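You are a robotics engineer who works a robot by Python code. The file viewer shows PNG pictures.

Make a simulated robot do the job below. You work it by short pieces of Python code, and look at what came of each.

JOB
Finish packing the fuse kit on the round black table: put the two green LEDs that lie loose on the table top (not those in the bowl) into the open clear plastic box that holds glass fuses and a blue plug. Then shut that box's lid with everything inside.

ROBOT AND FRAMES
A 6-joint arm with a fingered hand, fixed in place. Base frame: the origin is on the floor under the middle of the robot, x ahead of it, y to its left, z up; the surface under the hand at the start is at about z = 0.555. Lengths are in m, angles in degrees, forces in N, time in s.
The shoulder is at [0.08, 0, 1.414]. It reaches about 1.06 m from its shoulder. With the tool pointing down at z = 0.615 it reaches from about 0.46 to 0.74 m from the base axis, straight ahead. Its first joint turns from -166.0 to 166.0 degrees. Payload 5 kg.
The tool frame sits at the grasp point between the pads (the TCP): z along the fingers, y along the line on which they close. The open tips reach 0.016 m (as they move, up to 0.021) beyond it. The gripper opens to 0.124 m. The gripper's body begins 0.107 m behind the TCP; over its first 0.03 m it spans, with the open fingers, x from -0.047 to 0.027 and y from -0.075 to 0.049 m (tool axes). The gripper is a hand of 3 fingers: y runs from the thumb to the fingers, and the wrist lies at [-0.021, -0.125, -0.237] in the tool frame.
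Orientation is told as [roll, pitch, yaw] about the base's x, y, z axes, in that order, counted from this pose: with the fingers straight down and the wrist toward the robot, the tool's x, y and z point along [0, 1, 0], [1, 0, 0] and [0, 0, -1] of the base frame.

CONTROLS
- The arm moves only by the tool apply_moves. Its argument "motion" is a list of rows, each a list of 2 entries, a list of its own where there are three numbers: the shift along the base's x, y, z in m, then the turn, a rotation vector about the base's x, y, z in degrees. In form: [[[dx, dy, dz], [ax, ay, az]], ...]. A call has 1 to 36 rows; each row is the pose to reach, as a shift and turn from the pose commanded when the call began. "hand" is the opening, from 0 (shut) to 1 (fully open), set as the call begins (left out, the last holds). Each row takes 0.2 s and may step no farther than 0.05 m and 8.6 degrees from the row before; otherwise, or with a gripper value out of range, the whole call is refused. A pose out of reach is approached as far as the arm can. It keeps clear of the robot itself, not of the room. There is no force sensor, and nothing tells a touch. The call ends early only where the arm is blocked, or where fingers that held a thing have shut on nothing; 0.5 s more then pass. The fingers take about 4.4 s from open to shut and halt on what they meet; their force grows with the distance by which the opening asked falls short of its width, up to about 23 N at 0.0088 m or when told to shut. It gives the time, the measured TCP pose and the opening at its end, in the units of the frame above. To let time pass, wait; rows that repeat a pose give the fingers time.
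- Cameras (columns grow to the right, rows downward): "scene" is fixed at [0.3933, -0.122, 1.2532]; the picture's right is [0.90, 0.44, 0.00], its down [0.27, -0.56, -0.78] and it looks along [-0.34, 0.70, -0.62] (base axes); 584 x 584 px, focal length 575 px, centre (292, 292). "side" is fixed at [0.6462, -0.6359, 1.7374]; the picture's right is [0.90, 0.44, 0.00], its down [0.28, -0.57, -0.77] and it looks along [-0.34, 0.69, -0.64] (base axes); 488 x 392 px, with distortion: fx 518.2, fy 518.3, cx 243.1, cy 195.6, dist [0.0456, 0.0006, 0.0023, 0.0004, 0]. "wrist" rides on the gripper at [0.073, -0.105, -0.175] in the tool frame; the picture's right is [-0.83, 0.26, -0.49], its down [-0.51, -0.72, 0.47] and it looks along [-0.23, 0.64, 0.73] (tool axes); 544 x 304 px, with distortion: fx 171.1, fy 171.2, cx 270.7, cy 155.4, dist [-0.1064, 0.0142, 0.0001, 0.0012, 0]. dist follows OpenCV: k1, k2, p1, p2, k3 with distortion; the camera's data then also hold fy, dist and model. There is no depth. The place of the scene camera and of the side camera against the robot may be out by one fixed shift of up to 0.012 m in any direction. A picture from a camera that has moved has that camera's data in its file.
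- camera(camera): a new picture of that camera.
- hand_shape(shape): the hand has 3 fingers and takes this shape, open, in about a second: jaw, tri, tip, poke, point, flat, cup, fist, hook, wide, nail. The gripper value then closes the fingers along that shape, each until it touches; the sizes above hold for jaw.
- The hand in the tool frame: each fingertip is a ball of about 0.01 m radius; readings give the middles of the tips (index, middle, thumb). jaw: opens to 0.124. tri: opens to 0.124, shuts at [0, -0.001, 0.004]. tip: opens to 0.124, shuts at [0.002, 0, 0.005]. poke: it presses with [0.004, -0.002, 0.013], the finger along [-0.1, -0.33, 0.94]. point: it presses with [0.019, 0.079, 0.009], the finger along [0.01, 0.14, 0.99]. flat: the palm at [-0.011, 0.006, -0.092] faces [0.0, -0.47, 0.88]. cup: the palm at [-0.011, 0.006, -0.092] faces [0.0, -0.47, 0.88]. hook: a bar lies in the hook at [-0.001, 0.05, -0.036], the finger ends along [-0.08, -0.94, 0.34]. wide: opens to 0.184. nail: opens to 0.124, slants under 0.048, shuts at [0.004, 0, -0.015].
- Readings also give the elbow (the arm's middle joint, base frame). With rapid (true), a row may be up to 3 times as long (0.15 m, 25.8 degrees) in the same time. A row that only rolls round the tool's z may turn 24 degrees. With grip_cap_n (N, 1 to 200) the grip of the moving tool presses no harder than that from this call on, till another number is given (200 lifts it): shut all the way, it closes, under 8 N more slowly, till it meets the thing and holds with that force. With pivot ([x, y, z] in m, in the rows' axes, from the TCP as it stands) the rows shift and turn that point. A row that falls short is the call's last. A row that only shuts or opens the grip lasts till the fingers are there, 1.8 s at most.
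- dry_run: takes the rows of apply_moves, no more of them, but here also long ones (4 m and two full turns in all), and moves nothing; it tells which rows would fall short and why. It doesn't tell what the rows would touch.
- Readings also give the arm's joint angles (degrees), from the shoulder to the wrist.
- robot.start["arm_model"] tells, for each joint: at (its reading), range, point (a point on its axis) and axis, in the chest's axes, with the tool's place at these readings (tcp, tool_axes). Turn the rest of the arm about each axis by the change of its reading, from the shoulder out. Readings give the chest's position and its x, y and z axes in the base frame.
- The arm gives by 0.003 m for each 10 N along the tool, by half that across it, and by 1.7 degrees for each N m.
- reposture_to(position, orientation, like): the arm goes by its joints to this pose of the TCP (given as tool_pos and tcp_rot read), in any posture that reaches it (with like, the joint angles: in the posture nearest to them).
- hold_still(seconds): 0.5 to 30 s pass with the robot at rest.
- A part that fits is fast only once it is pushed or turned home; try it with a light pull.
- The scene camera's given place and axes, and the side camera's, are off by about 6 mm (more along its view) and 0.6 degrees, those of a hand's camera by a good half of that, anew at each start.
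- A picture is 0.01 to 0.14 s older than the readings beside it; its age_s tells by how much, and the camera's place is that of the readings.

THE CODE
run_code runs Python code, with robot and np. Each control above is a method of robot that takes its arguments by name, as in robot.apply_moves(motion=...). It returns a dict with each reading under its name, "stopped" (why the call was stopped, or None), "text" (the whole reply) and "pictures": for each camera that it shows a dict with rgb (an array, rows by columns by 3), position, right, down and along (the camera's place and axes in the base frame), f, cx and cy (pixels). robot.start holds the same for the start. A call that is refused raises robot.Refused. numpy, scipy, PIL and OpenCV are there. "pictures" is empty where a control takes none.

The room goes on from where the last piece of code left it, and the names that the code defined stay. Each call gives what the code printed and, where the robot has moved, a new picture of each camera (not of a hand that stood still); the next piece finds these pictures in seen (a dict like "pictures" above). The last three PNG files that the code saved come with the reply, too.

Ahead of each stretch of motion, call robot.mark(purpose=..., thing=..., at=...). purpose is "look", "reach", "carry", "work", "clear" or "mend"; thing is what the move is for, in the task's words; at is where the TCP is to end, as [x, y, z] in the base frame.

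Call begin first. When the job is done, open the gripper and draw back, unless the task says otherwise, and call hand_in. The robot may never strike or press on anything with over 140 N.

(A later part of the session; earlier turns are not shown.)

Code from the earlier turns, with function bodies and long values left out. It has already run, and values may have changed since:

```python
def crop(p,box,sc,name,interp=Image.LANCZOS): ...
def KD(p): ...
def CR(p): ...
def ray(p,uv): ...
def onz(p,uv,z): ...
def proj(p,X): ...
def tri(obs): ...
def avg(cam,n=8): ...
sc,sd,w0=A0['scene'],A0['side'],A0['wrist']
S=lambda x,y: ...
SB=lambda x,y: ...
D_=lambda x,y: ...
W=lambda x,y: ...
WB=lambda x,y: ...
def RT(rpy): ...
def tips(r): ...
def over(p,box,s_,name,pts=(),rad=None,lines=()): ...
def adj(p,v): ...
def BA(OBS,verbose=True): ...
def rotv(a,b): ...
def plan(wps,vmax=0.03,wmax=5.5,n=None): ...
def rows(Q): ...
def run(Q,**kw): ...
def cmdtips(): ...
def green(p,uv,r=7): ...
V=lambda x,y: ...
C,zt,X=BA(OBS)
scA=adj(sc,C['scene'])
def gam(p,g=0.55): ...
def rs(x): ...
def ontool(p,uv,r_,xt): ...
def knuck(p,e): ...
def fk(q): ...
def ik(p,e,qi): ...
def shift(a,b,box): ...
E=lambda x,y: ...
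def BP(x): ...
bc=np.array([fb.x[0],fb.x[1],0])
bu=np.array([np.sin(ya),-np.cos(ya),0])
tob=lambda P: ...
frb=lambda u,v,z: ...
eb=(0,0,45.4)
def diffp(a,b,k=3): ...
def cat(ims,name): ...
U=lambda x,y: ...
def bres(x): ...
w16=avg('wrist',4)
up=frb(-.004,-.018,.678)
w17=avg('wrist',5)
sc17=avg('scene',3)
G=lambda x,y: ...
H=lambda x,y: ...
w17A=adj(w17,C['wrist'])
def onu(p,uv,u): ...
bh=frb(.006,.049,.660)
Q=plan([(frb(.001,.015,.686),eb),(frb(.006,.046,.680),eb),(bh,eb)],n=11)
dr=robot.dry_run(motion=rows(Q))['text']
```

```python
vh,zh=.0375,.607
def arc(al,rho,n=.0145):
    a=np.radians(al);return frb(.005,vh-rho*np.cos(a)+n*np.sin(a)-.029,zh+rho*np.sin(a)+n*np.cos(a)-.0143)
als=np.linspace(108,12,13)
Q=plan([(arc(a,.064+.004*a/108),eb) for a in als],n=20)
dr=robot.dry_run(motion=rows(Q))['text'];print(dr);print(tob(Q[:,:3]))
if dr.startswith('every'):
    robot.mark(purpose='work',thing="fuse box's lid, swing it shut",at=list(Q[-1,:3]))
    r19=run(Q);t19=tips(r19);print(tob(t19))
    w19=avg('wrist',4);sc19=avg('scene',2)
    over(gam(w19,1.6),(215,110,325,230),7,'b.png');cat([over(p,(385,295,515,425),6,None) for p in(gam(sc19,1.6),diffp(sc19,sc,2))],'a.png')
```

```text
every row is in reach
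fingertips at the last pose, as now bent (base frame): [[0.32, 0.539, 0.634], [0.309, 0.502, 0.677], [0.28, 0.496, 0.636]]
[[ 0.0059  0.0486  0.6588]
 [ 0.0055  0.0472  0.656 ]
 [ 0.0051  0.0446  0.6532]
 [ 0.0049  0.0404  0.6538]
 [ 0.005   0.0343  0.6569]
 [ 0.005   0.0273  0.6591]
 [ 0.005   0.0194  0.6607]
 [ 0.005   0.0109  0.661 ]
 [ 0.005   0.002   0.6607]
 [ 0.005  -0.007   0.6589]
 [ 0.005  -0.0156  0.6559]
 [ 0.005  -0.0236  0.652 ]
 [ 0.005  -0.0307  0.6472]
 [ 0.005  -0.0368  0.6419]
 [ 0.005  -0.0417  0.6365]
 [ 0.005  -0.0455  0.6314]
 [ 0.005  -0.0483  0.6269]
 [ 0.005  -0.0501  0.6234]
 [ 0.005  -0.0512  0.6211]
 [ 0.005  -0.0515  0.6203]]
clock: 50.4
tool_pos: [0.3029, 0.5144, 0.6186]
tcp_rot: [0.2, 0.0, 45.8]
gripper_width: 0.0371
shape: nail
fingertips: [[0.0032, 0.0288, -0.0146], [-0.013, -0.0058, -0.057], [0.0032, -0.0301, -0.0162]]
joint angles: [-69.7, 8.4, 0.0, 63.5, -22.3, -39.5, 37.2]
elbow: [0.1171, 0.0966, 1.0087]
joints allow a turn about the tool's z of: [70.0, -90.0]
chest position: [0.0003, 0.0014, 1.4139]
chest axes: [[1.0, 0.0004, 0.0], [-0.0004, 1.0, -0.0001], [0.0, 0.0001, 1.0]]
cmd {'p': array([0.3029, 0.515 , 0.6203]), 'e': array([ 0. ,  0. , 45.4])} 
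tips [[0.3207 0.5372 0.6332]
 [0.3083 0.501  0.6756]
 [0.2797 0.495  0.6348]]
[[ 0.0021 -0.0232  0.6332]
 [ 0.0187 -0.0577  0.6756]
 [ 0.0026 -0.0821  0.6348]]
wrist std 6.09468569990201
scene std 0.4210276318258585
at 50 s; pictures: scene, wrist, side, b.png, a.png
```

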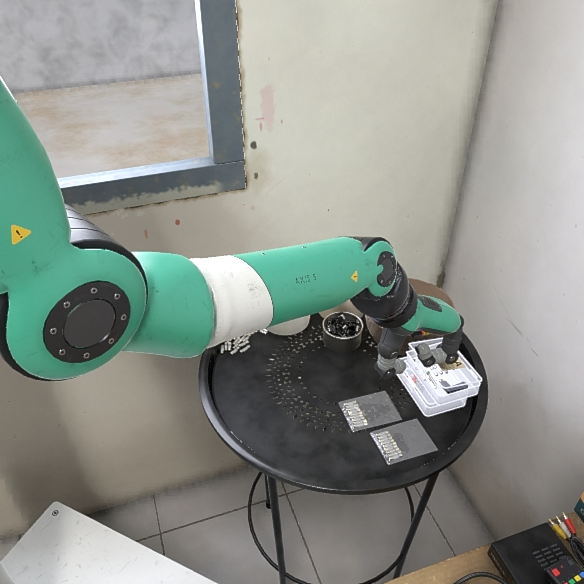

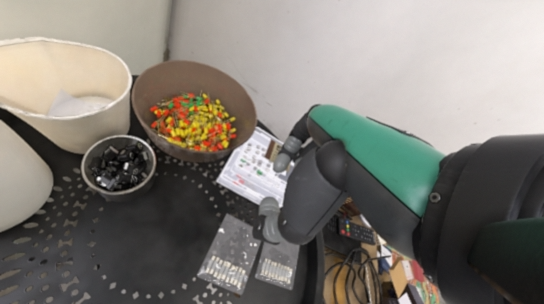

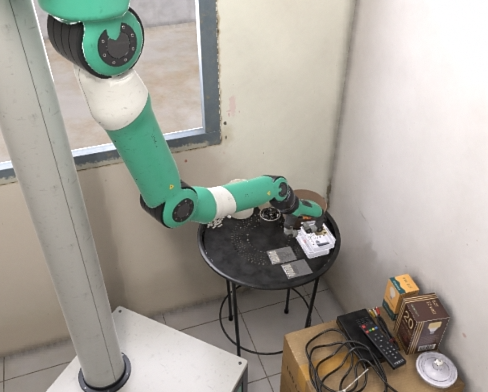

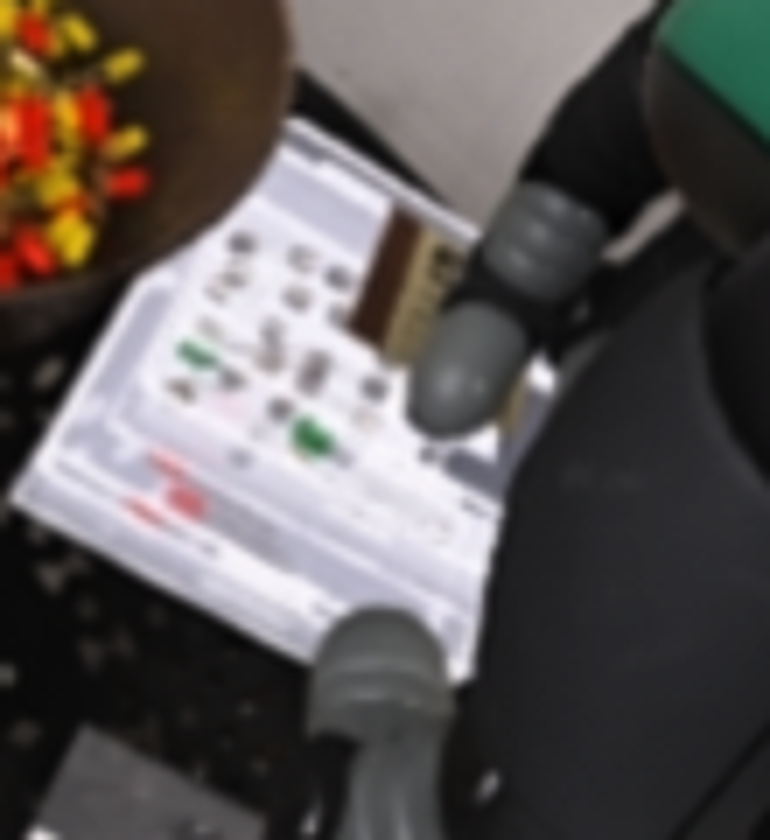

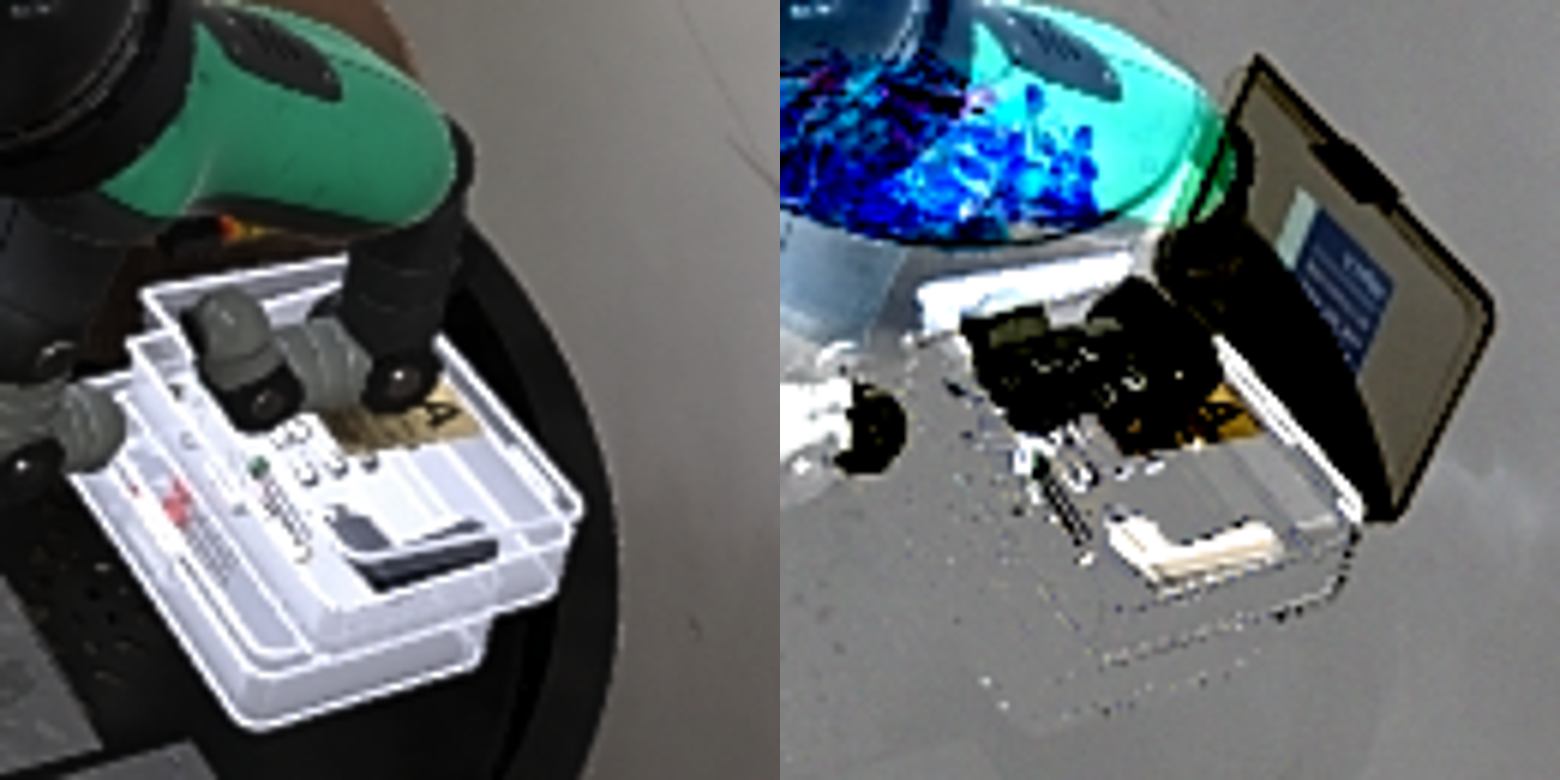

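```python
print('lid FL',onu(scA,G(138,290),-.049),'rim FL',onu(scA,G(124,340),-.049))
pr=frb(.005,-.0555,.604)
robot.mark(purpose='work',thing="fuse box's lid, press it home",at=list(pr))
r20=run(plan([(arc(5,.064),eb),(pr,eb)],n=7));t20=tips(r20);print(tob(t20))
w20=avg('wrist',4);sc20=avg('scene',3)
over(gam(w20,2),(215,110,325,230),7,'b.png');over(gam(sc20,2),(385,325,495,425),10,'a.png')
```

```text
lid FL [-0.049  -0.0377  0.6245] rim FL [-0.049  -0.0394  0.6068]
clock: 52.1
tool_pos: [0.3, 0.513, 0.608]
tcp_rot: [0.4, -0.6, 45.7]
gripper_width: 0.038
shape: nail
fingertips: [[0.0042, 0.0277, -0.0146], [-0.013, -0.0058, -0.057], [0.0032, -0.0301, -0.0162]]
joint angles: [-69.9, 8.8, 0.0, 60.8, -23.9, -37.0, 39.4]
elbow: [0.1166, 0.0952, 1.0108]
joints allow a turn about the tool's z of: [60.0, -80.0]
chest position: [0.0002, 0.0011, 1.4139]
chest axes: [[1.0, 0.0004, 0.0001], [-0.0004, 1.0, 0.0002], [-0.0001, -0.0002, 1.0]]
cmd {'p': array([0.3001, 0.5122, 0.604 ]), 'e': array([ 0. ,  0. , 45.4])} 
tips [[0.3163 0.5356 0.6229]
 [0.3051 0.4991 0.6648]
 [0.2767 0.4935 0.6239]]
[[ 0.0001 -0.0275  0.6229]
 [ 0.0178 -0.0613  0.6648]
 [ 0.0015 -0.0853  0.6239]]
wrist std 5.2989874436026
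scene std 0.5629704233807377
at 52 s; pictures: scene, wrist, side, b.png, a.png
```

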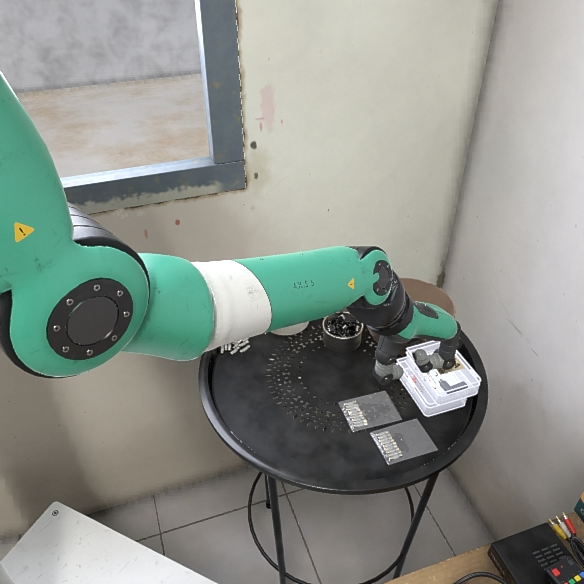

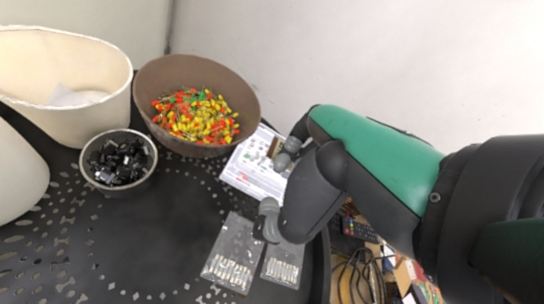

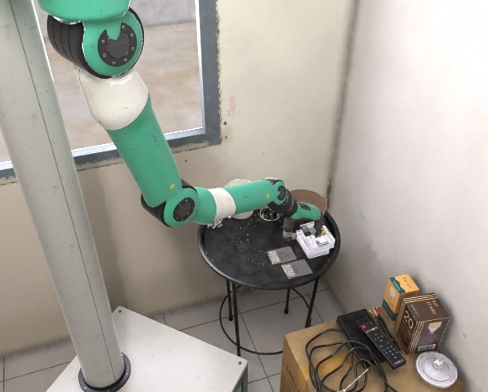

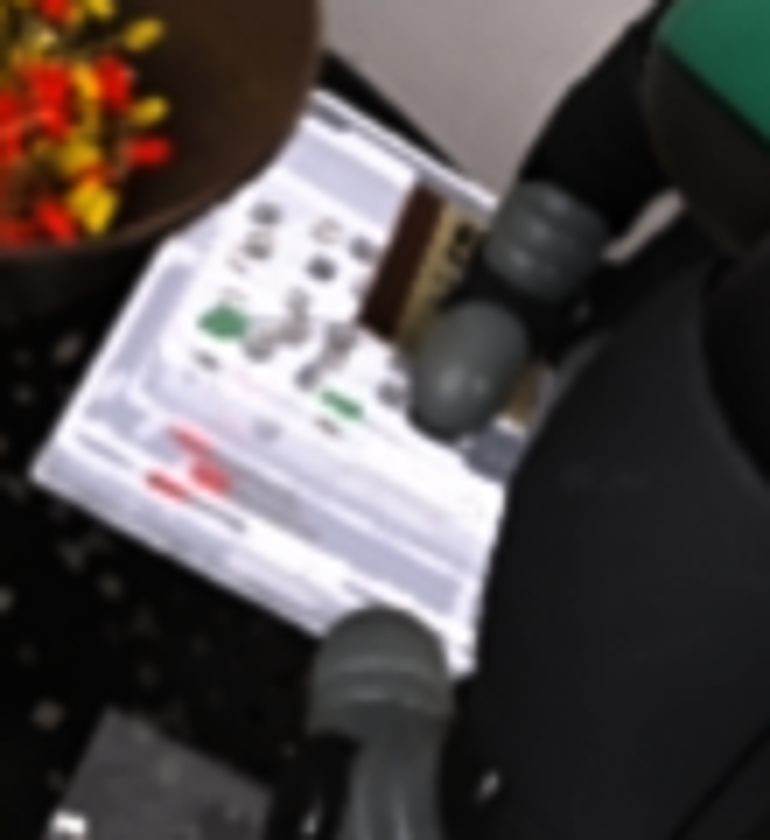

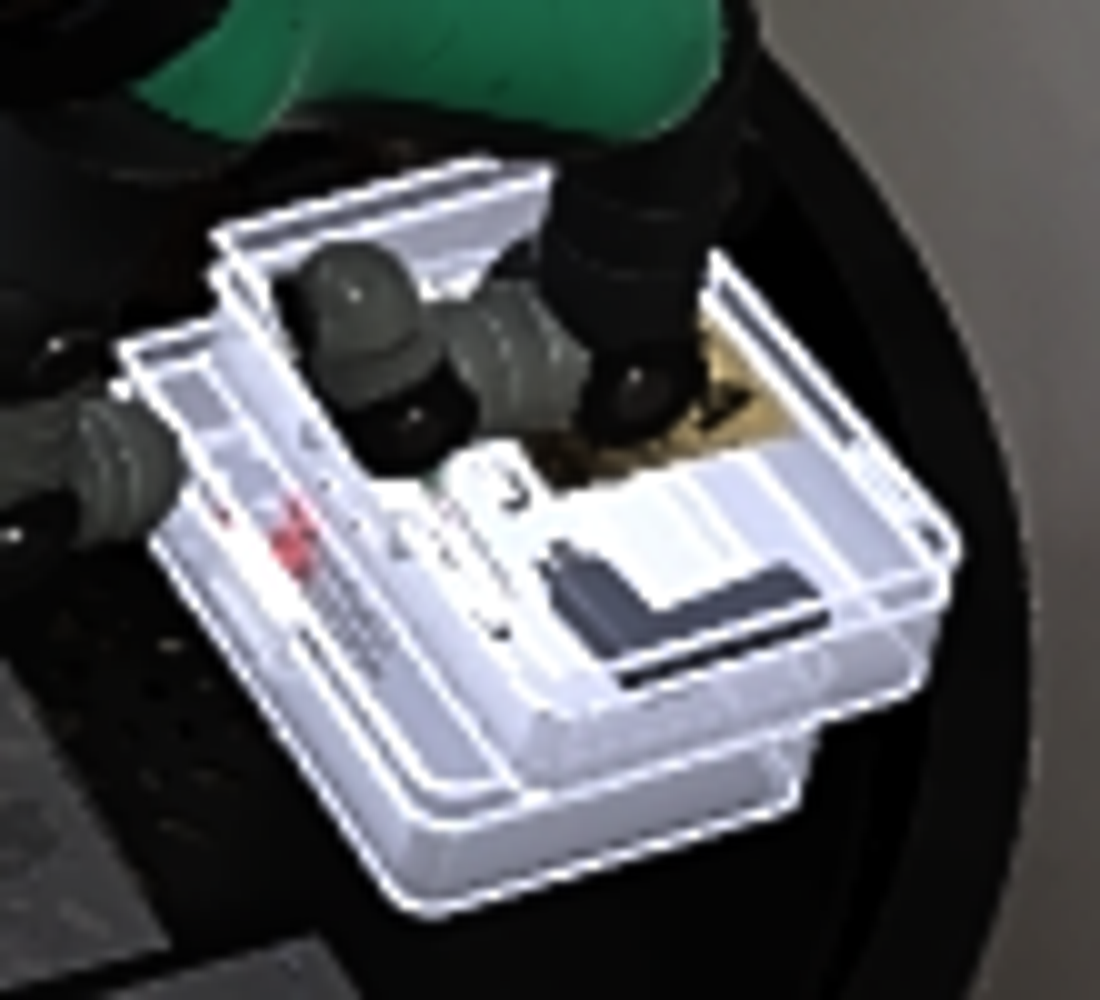

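```python
from scipy.ndimage import map_coordinates
def prof(p,u,v0,v1,zs):
    g=p['rgb'].astype(float).mean(2);out=[]
    for z in zs:
        uv=proj(scA,[frb(u,v,z) for v in np.linspace(v0,v1,30)])-.5
        out.append(map_coordinates(g,[uv[:,1],uv[:,0]],order=3).mean())
    return np.array(out)
from scipy.signal import find_peaks
def gaps(p):
    zs=np.arange(.598,.622,.0002)
    for u in(-.049,.052):
        for v0,v1 in[(-.032,-.018),(-.018,-.004),(-.004,.01),(.01,.024)]:
            f=prof(p,u,v0,v1,zs);k=find_peaks(f,prominence=5)[0];print(u,v0,zs[k],np.diff(zs[k]))
gaps(sc20)
zs=np.arange(.57,.592,.0002);f=prof(sc,-.057,-.043,-.032,zs);print('lower',zs[find_peaks(f,prominence=5)[0]])
f=prof(sc,.044,-.041,-.034,zs);print('lower',zs[find_peaks(f,prominence=5)[0]])
```

```text
-0.049 -0.032 [0.6056 0.6138] [0.0082]
-0.049 -0.018 [0.606 0.614] [0.008]
-0.049 -0.004 [0.606  0.6142] [0.0082]
-0.049 0.01 [0.6064] []
0.052 -0.032 [0.6058 0.614 ] [0.0082]
0.052 -0.018 [0.6058 0.6142] [0.0084]
0.052 -0.004 [0.606  0.6146] [0.0086]
0.052 0.01 [0.607  0.6156] [0.0086]
lower [0.5752 0.5836]
lower [0.5752 0.5836]
at 52 s; pictures: none, as the robot has not moved
```

```python
lf=frb(.005,-.057,.630)
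robot.mark(purpose='clear',thing="fuse box's lid, finger off",at=list(lf))
r21=run(plan([(lf,eb)],n=4))
sc21=avg('scene',3);w21=avg('wrist',4);gaps(sc21)
over(gam(w21,2),(205,120,315,240),7,'b.png');cat([over(p,(385,325,495,425),7,None) for p in(gam(sc21,2),diffp(sc21,sc20,2))],'a.png')
```

```text
clock: 53.2
tool_pos: [0.2984, 0.5121, 0.6295]
tcp_rot: [0.2, 0.0, 45.8]
gripper_width: 0.0382
shape: nail
fingertips: [[0.0037, 0.0287, -0.0141], [-0.013, -0.0058, -0.057], [0.0032, -0.0301, -0.0162]]
joint angles: [-70.0, 7.0, 0.0, 67.0, -21.7, -41.5, 36.5]
elbow: [0.1106, 0.0857, 1.0058]
joints allow a turn about the tool's z of: [70.0, -90.0]
chest position: [0.0003, 0.0013, 1.4139]
chest axes: [[1.0, 0.0004, 0.0], [-0.0004, 1.0, 0.0], [0.0, 0.0, 1.0]]
cmd {'p': array([0.299 , 0.5111, 0.63  ]), 'e': array([ 0. ,  0. , 45.4])} 
tips [[0.3158 0.5352 0.6436]
 [0.3038 0.4987 0.6865]
 [0.2752 0.4927 0.6457]]
scene std 0.5626889502716451
wrist std 5.020738228184961
-0.049 -0.032 [0.6058 0.6142] [0.0084]
-0.049 -0.018 [0.6166] []
-0.049 -0.004 [0.6086 0.6148] [0.0062]
-0.049 0.01 [0.6004 0.6152] [0.0148]
0.052 -0.032 [0.6064 0.6146] [0.0082]
0.052 -0.018 [0.6006 0.6062 0.6148] [0.0056 0.0086]
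0.052 -0.004 [0.6064 0.615 ] [0.0086]
0.052 0.01 [0.6076 0.6156] [0.008]
at 53 s; pictures: scene, wrist, side, b.png, a.png
```

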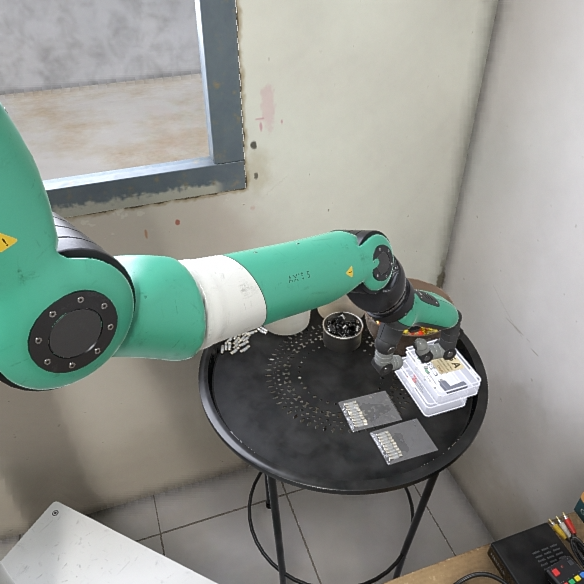

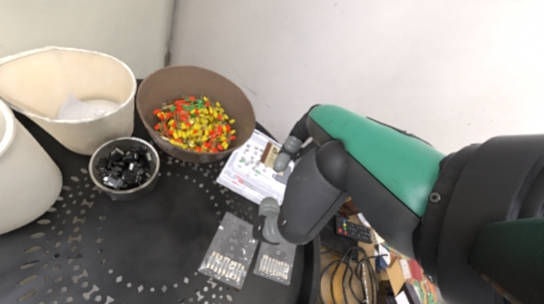

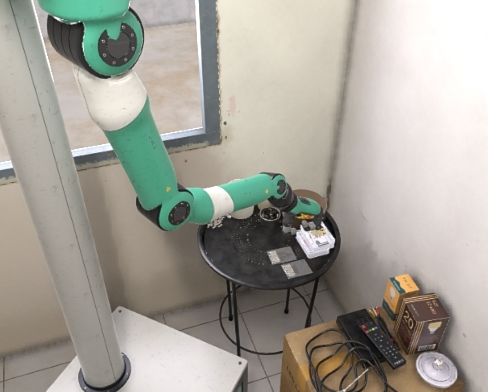

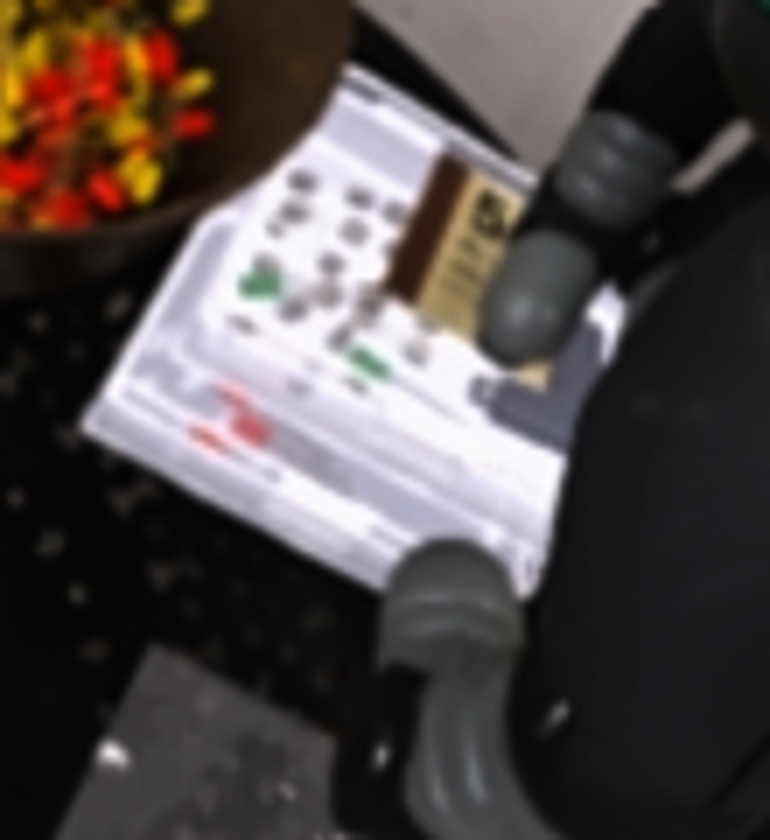

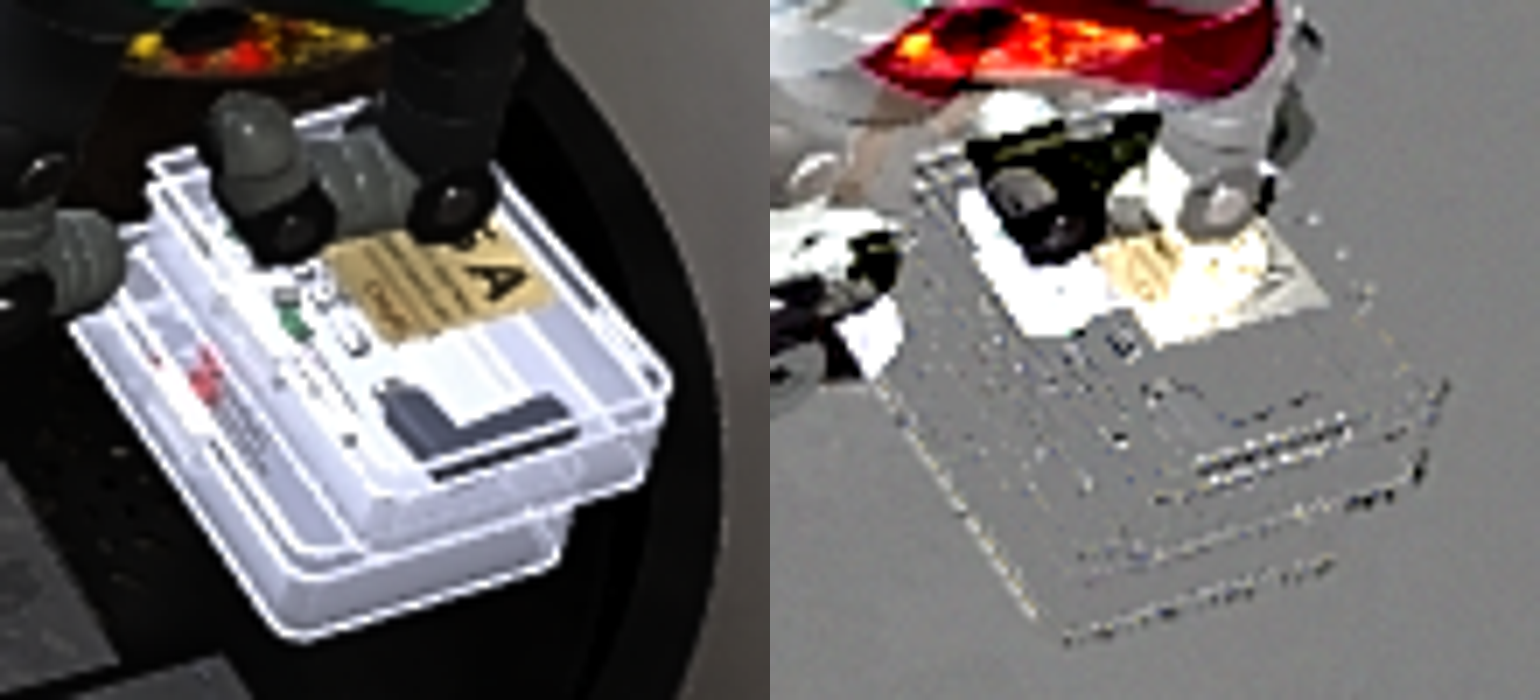

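```python
en=frb(.0,-.14,.77)
Q=plan([(frb(.004,-.07,.68),eb),(en,eb)],n=15)
dr=robot.dry_run(motion=rows(Q))['text'];print(dr)
if dr.startswith('every'):
    robot.mark(purpose='clear',thing='shut fuse box',at=list(en))
    r22=run(Q,hand=1)
    sc22=avg('scene',3);gaps(sc22)
    over(gam(sc22,1.6),(385,325,495,425),9,'a.png');over(diffp(sc22,sc),(190,250,510,500),3.3,'b.png')
```

```text
every row is in reach
fingertips at the last pose, as now bent (base frame): [[0.255, 0.479, 0.784], [0.243, 0.443, 0.827], [0.214, 0.436, 0.786]]
clock: 56.5
tool_pos: [0.2362, 0.4553, 0.7707]
tcp_rot: [0.2, 0.0, 45.8]
gripper_width: 0.1191
shape: nail
fingertips: [[-0.0006, 0.0703, 0.003], [-0.013, -0.0058, -0.057], [0.0007, -0.0722, 0.0018]]
joint angles: [-76.3, -6.7, 0.0, 104.5, -19.4, -66.0, 33.5]
elbow: [0.0762, -0.0088, 1.001]
joints allow a turn about the tool's z of: [90.0, -150.0]
chest position: [0.0003, 0.0013, 1.4139]
chest axes: [[1.0, 0.0004, 0.0], [-0.0004, 1.0, 0.0], [0.0, 0.0, 1.0]]
cmd {'p': array([0.2371, 0.4556, 0.77  ]), 'e': array([ 0. ,  0. , 45.4])} 
tips [[0.2856 0.5053 0.7677]
 [0.2416 0.4419 0.8277]
 [0.1854 0.404  0.7689]]
scene std 0.557672554843126
-0.049 -0.032 [0.6062 0.6144] [0.0082]
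-0.049 -0.018 [0.6064 0.6146] [0.0082]
-0.049 -0.004 [0.6066 0.6148] [0.0082]
-0.049 0.01 [0.6068 0.615 ] [0.0082]
0.052 -0.032 [0.6064 0.6146] [0.0082]
0.052 -0.018 [0.6006 0.6062 0.6148] [0.0056 0.0086]
0.052 -0.004 [0.6064 0.615 ] [0.0086]
0.052 0.01 [0.6076 0.6158] [0.0082]
at 57 s; pictures: scene, wrist, side, a.png, b.png
```

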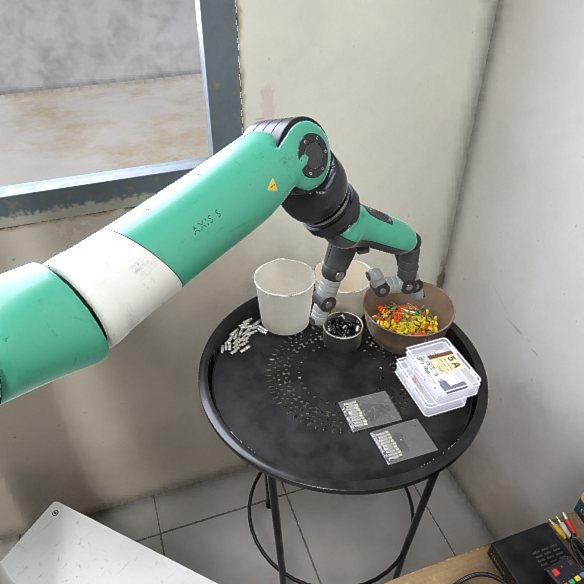

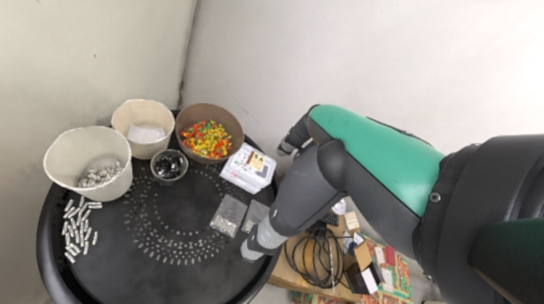

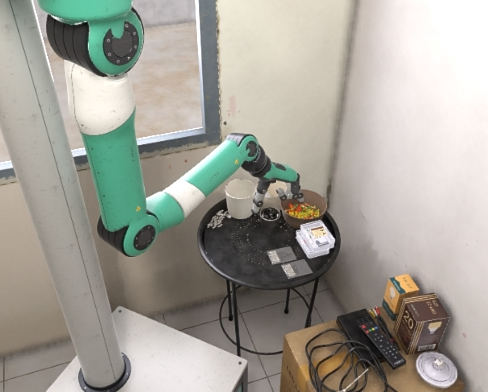

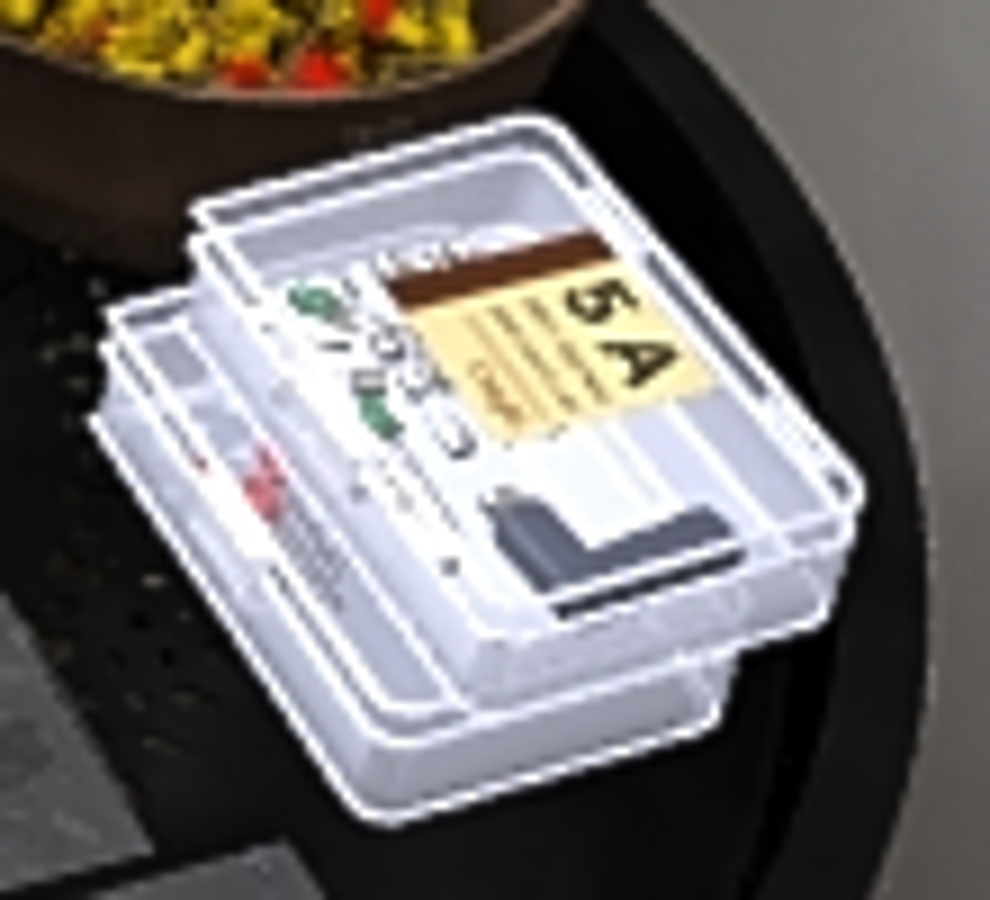

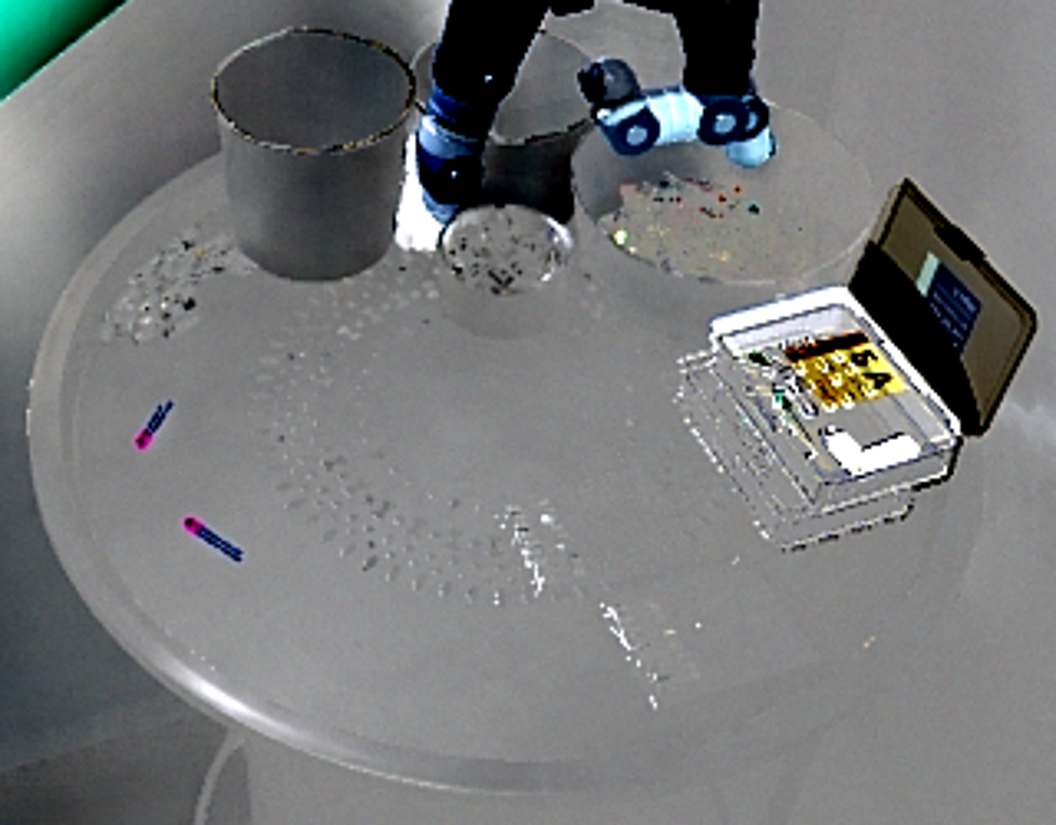

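Request:
hand_in()

```text
Handed in.
```

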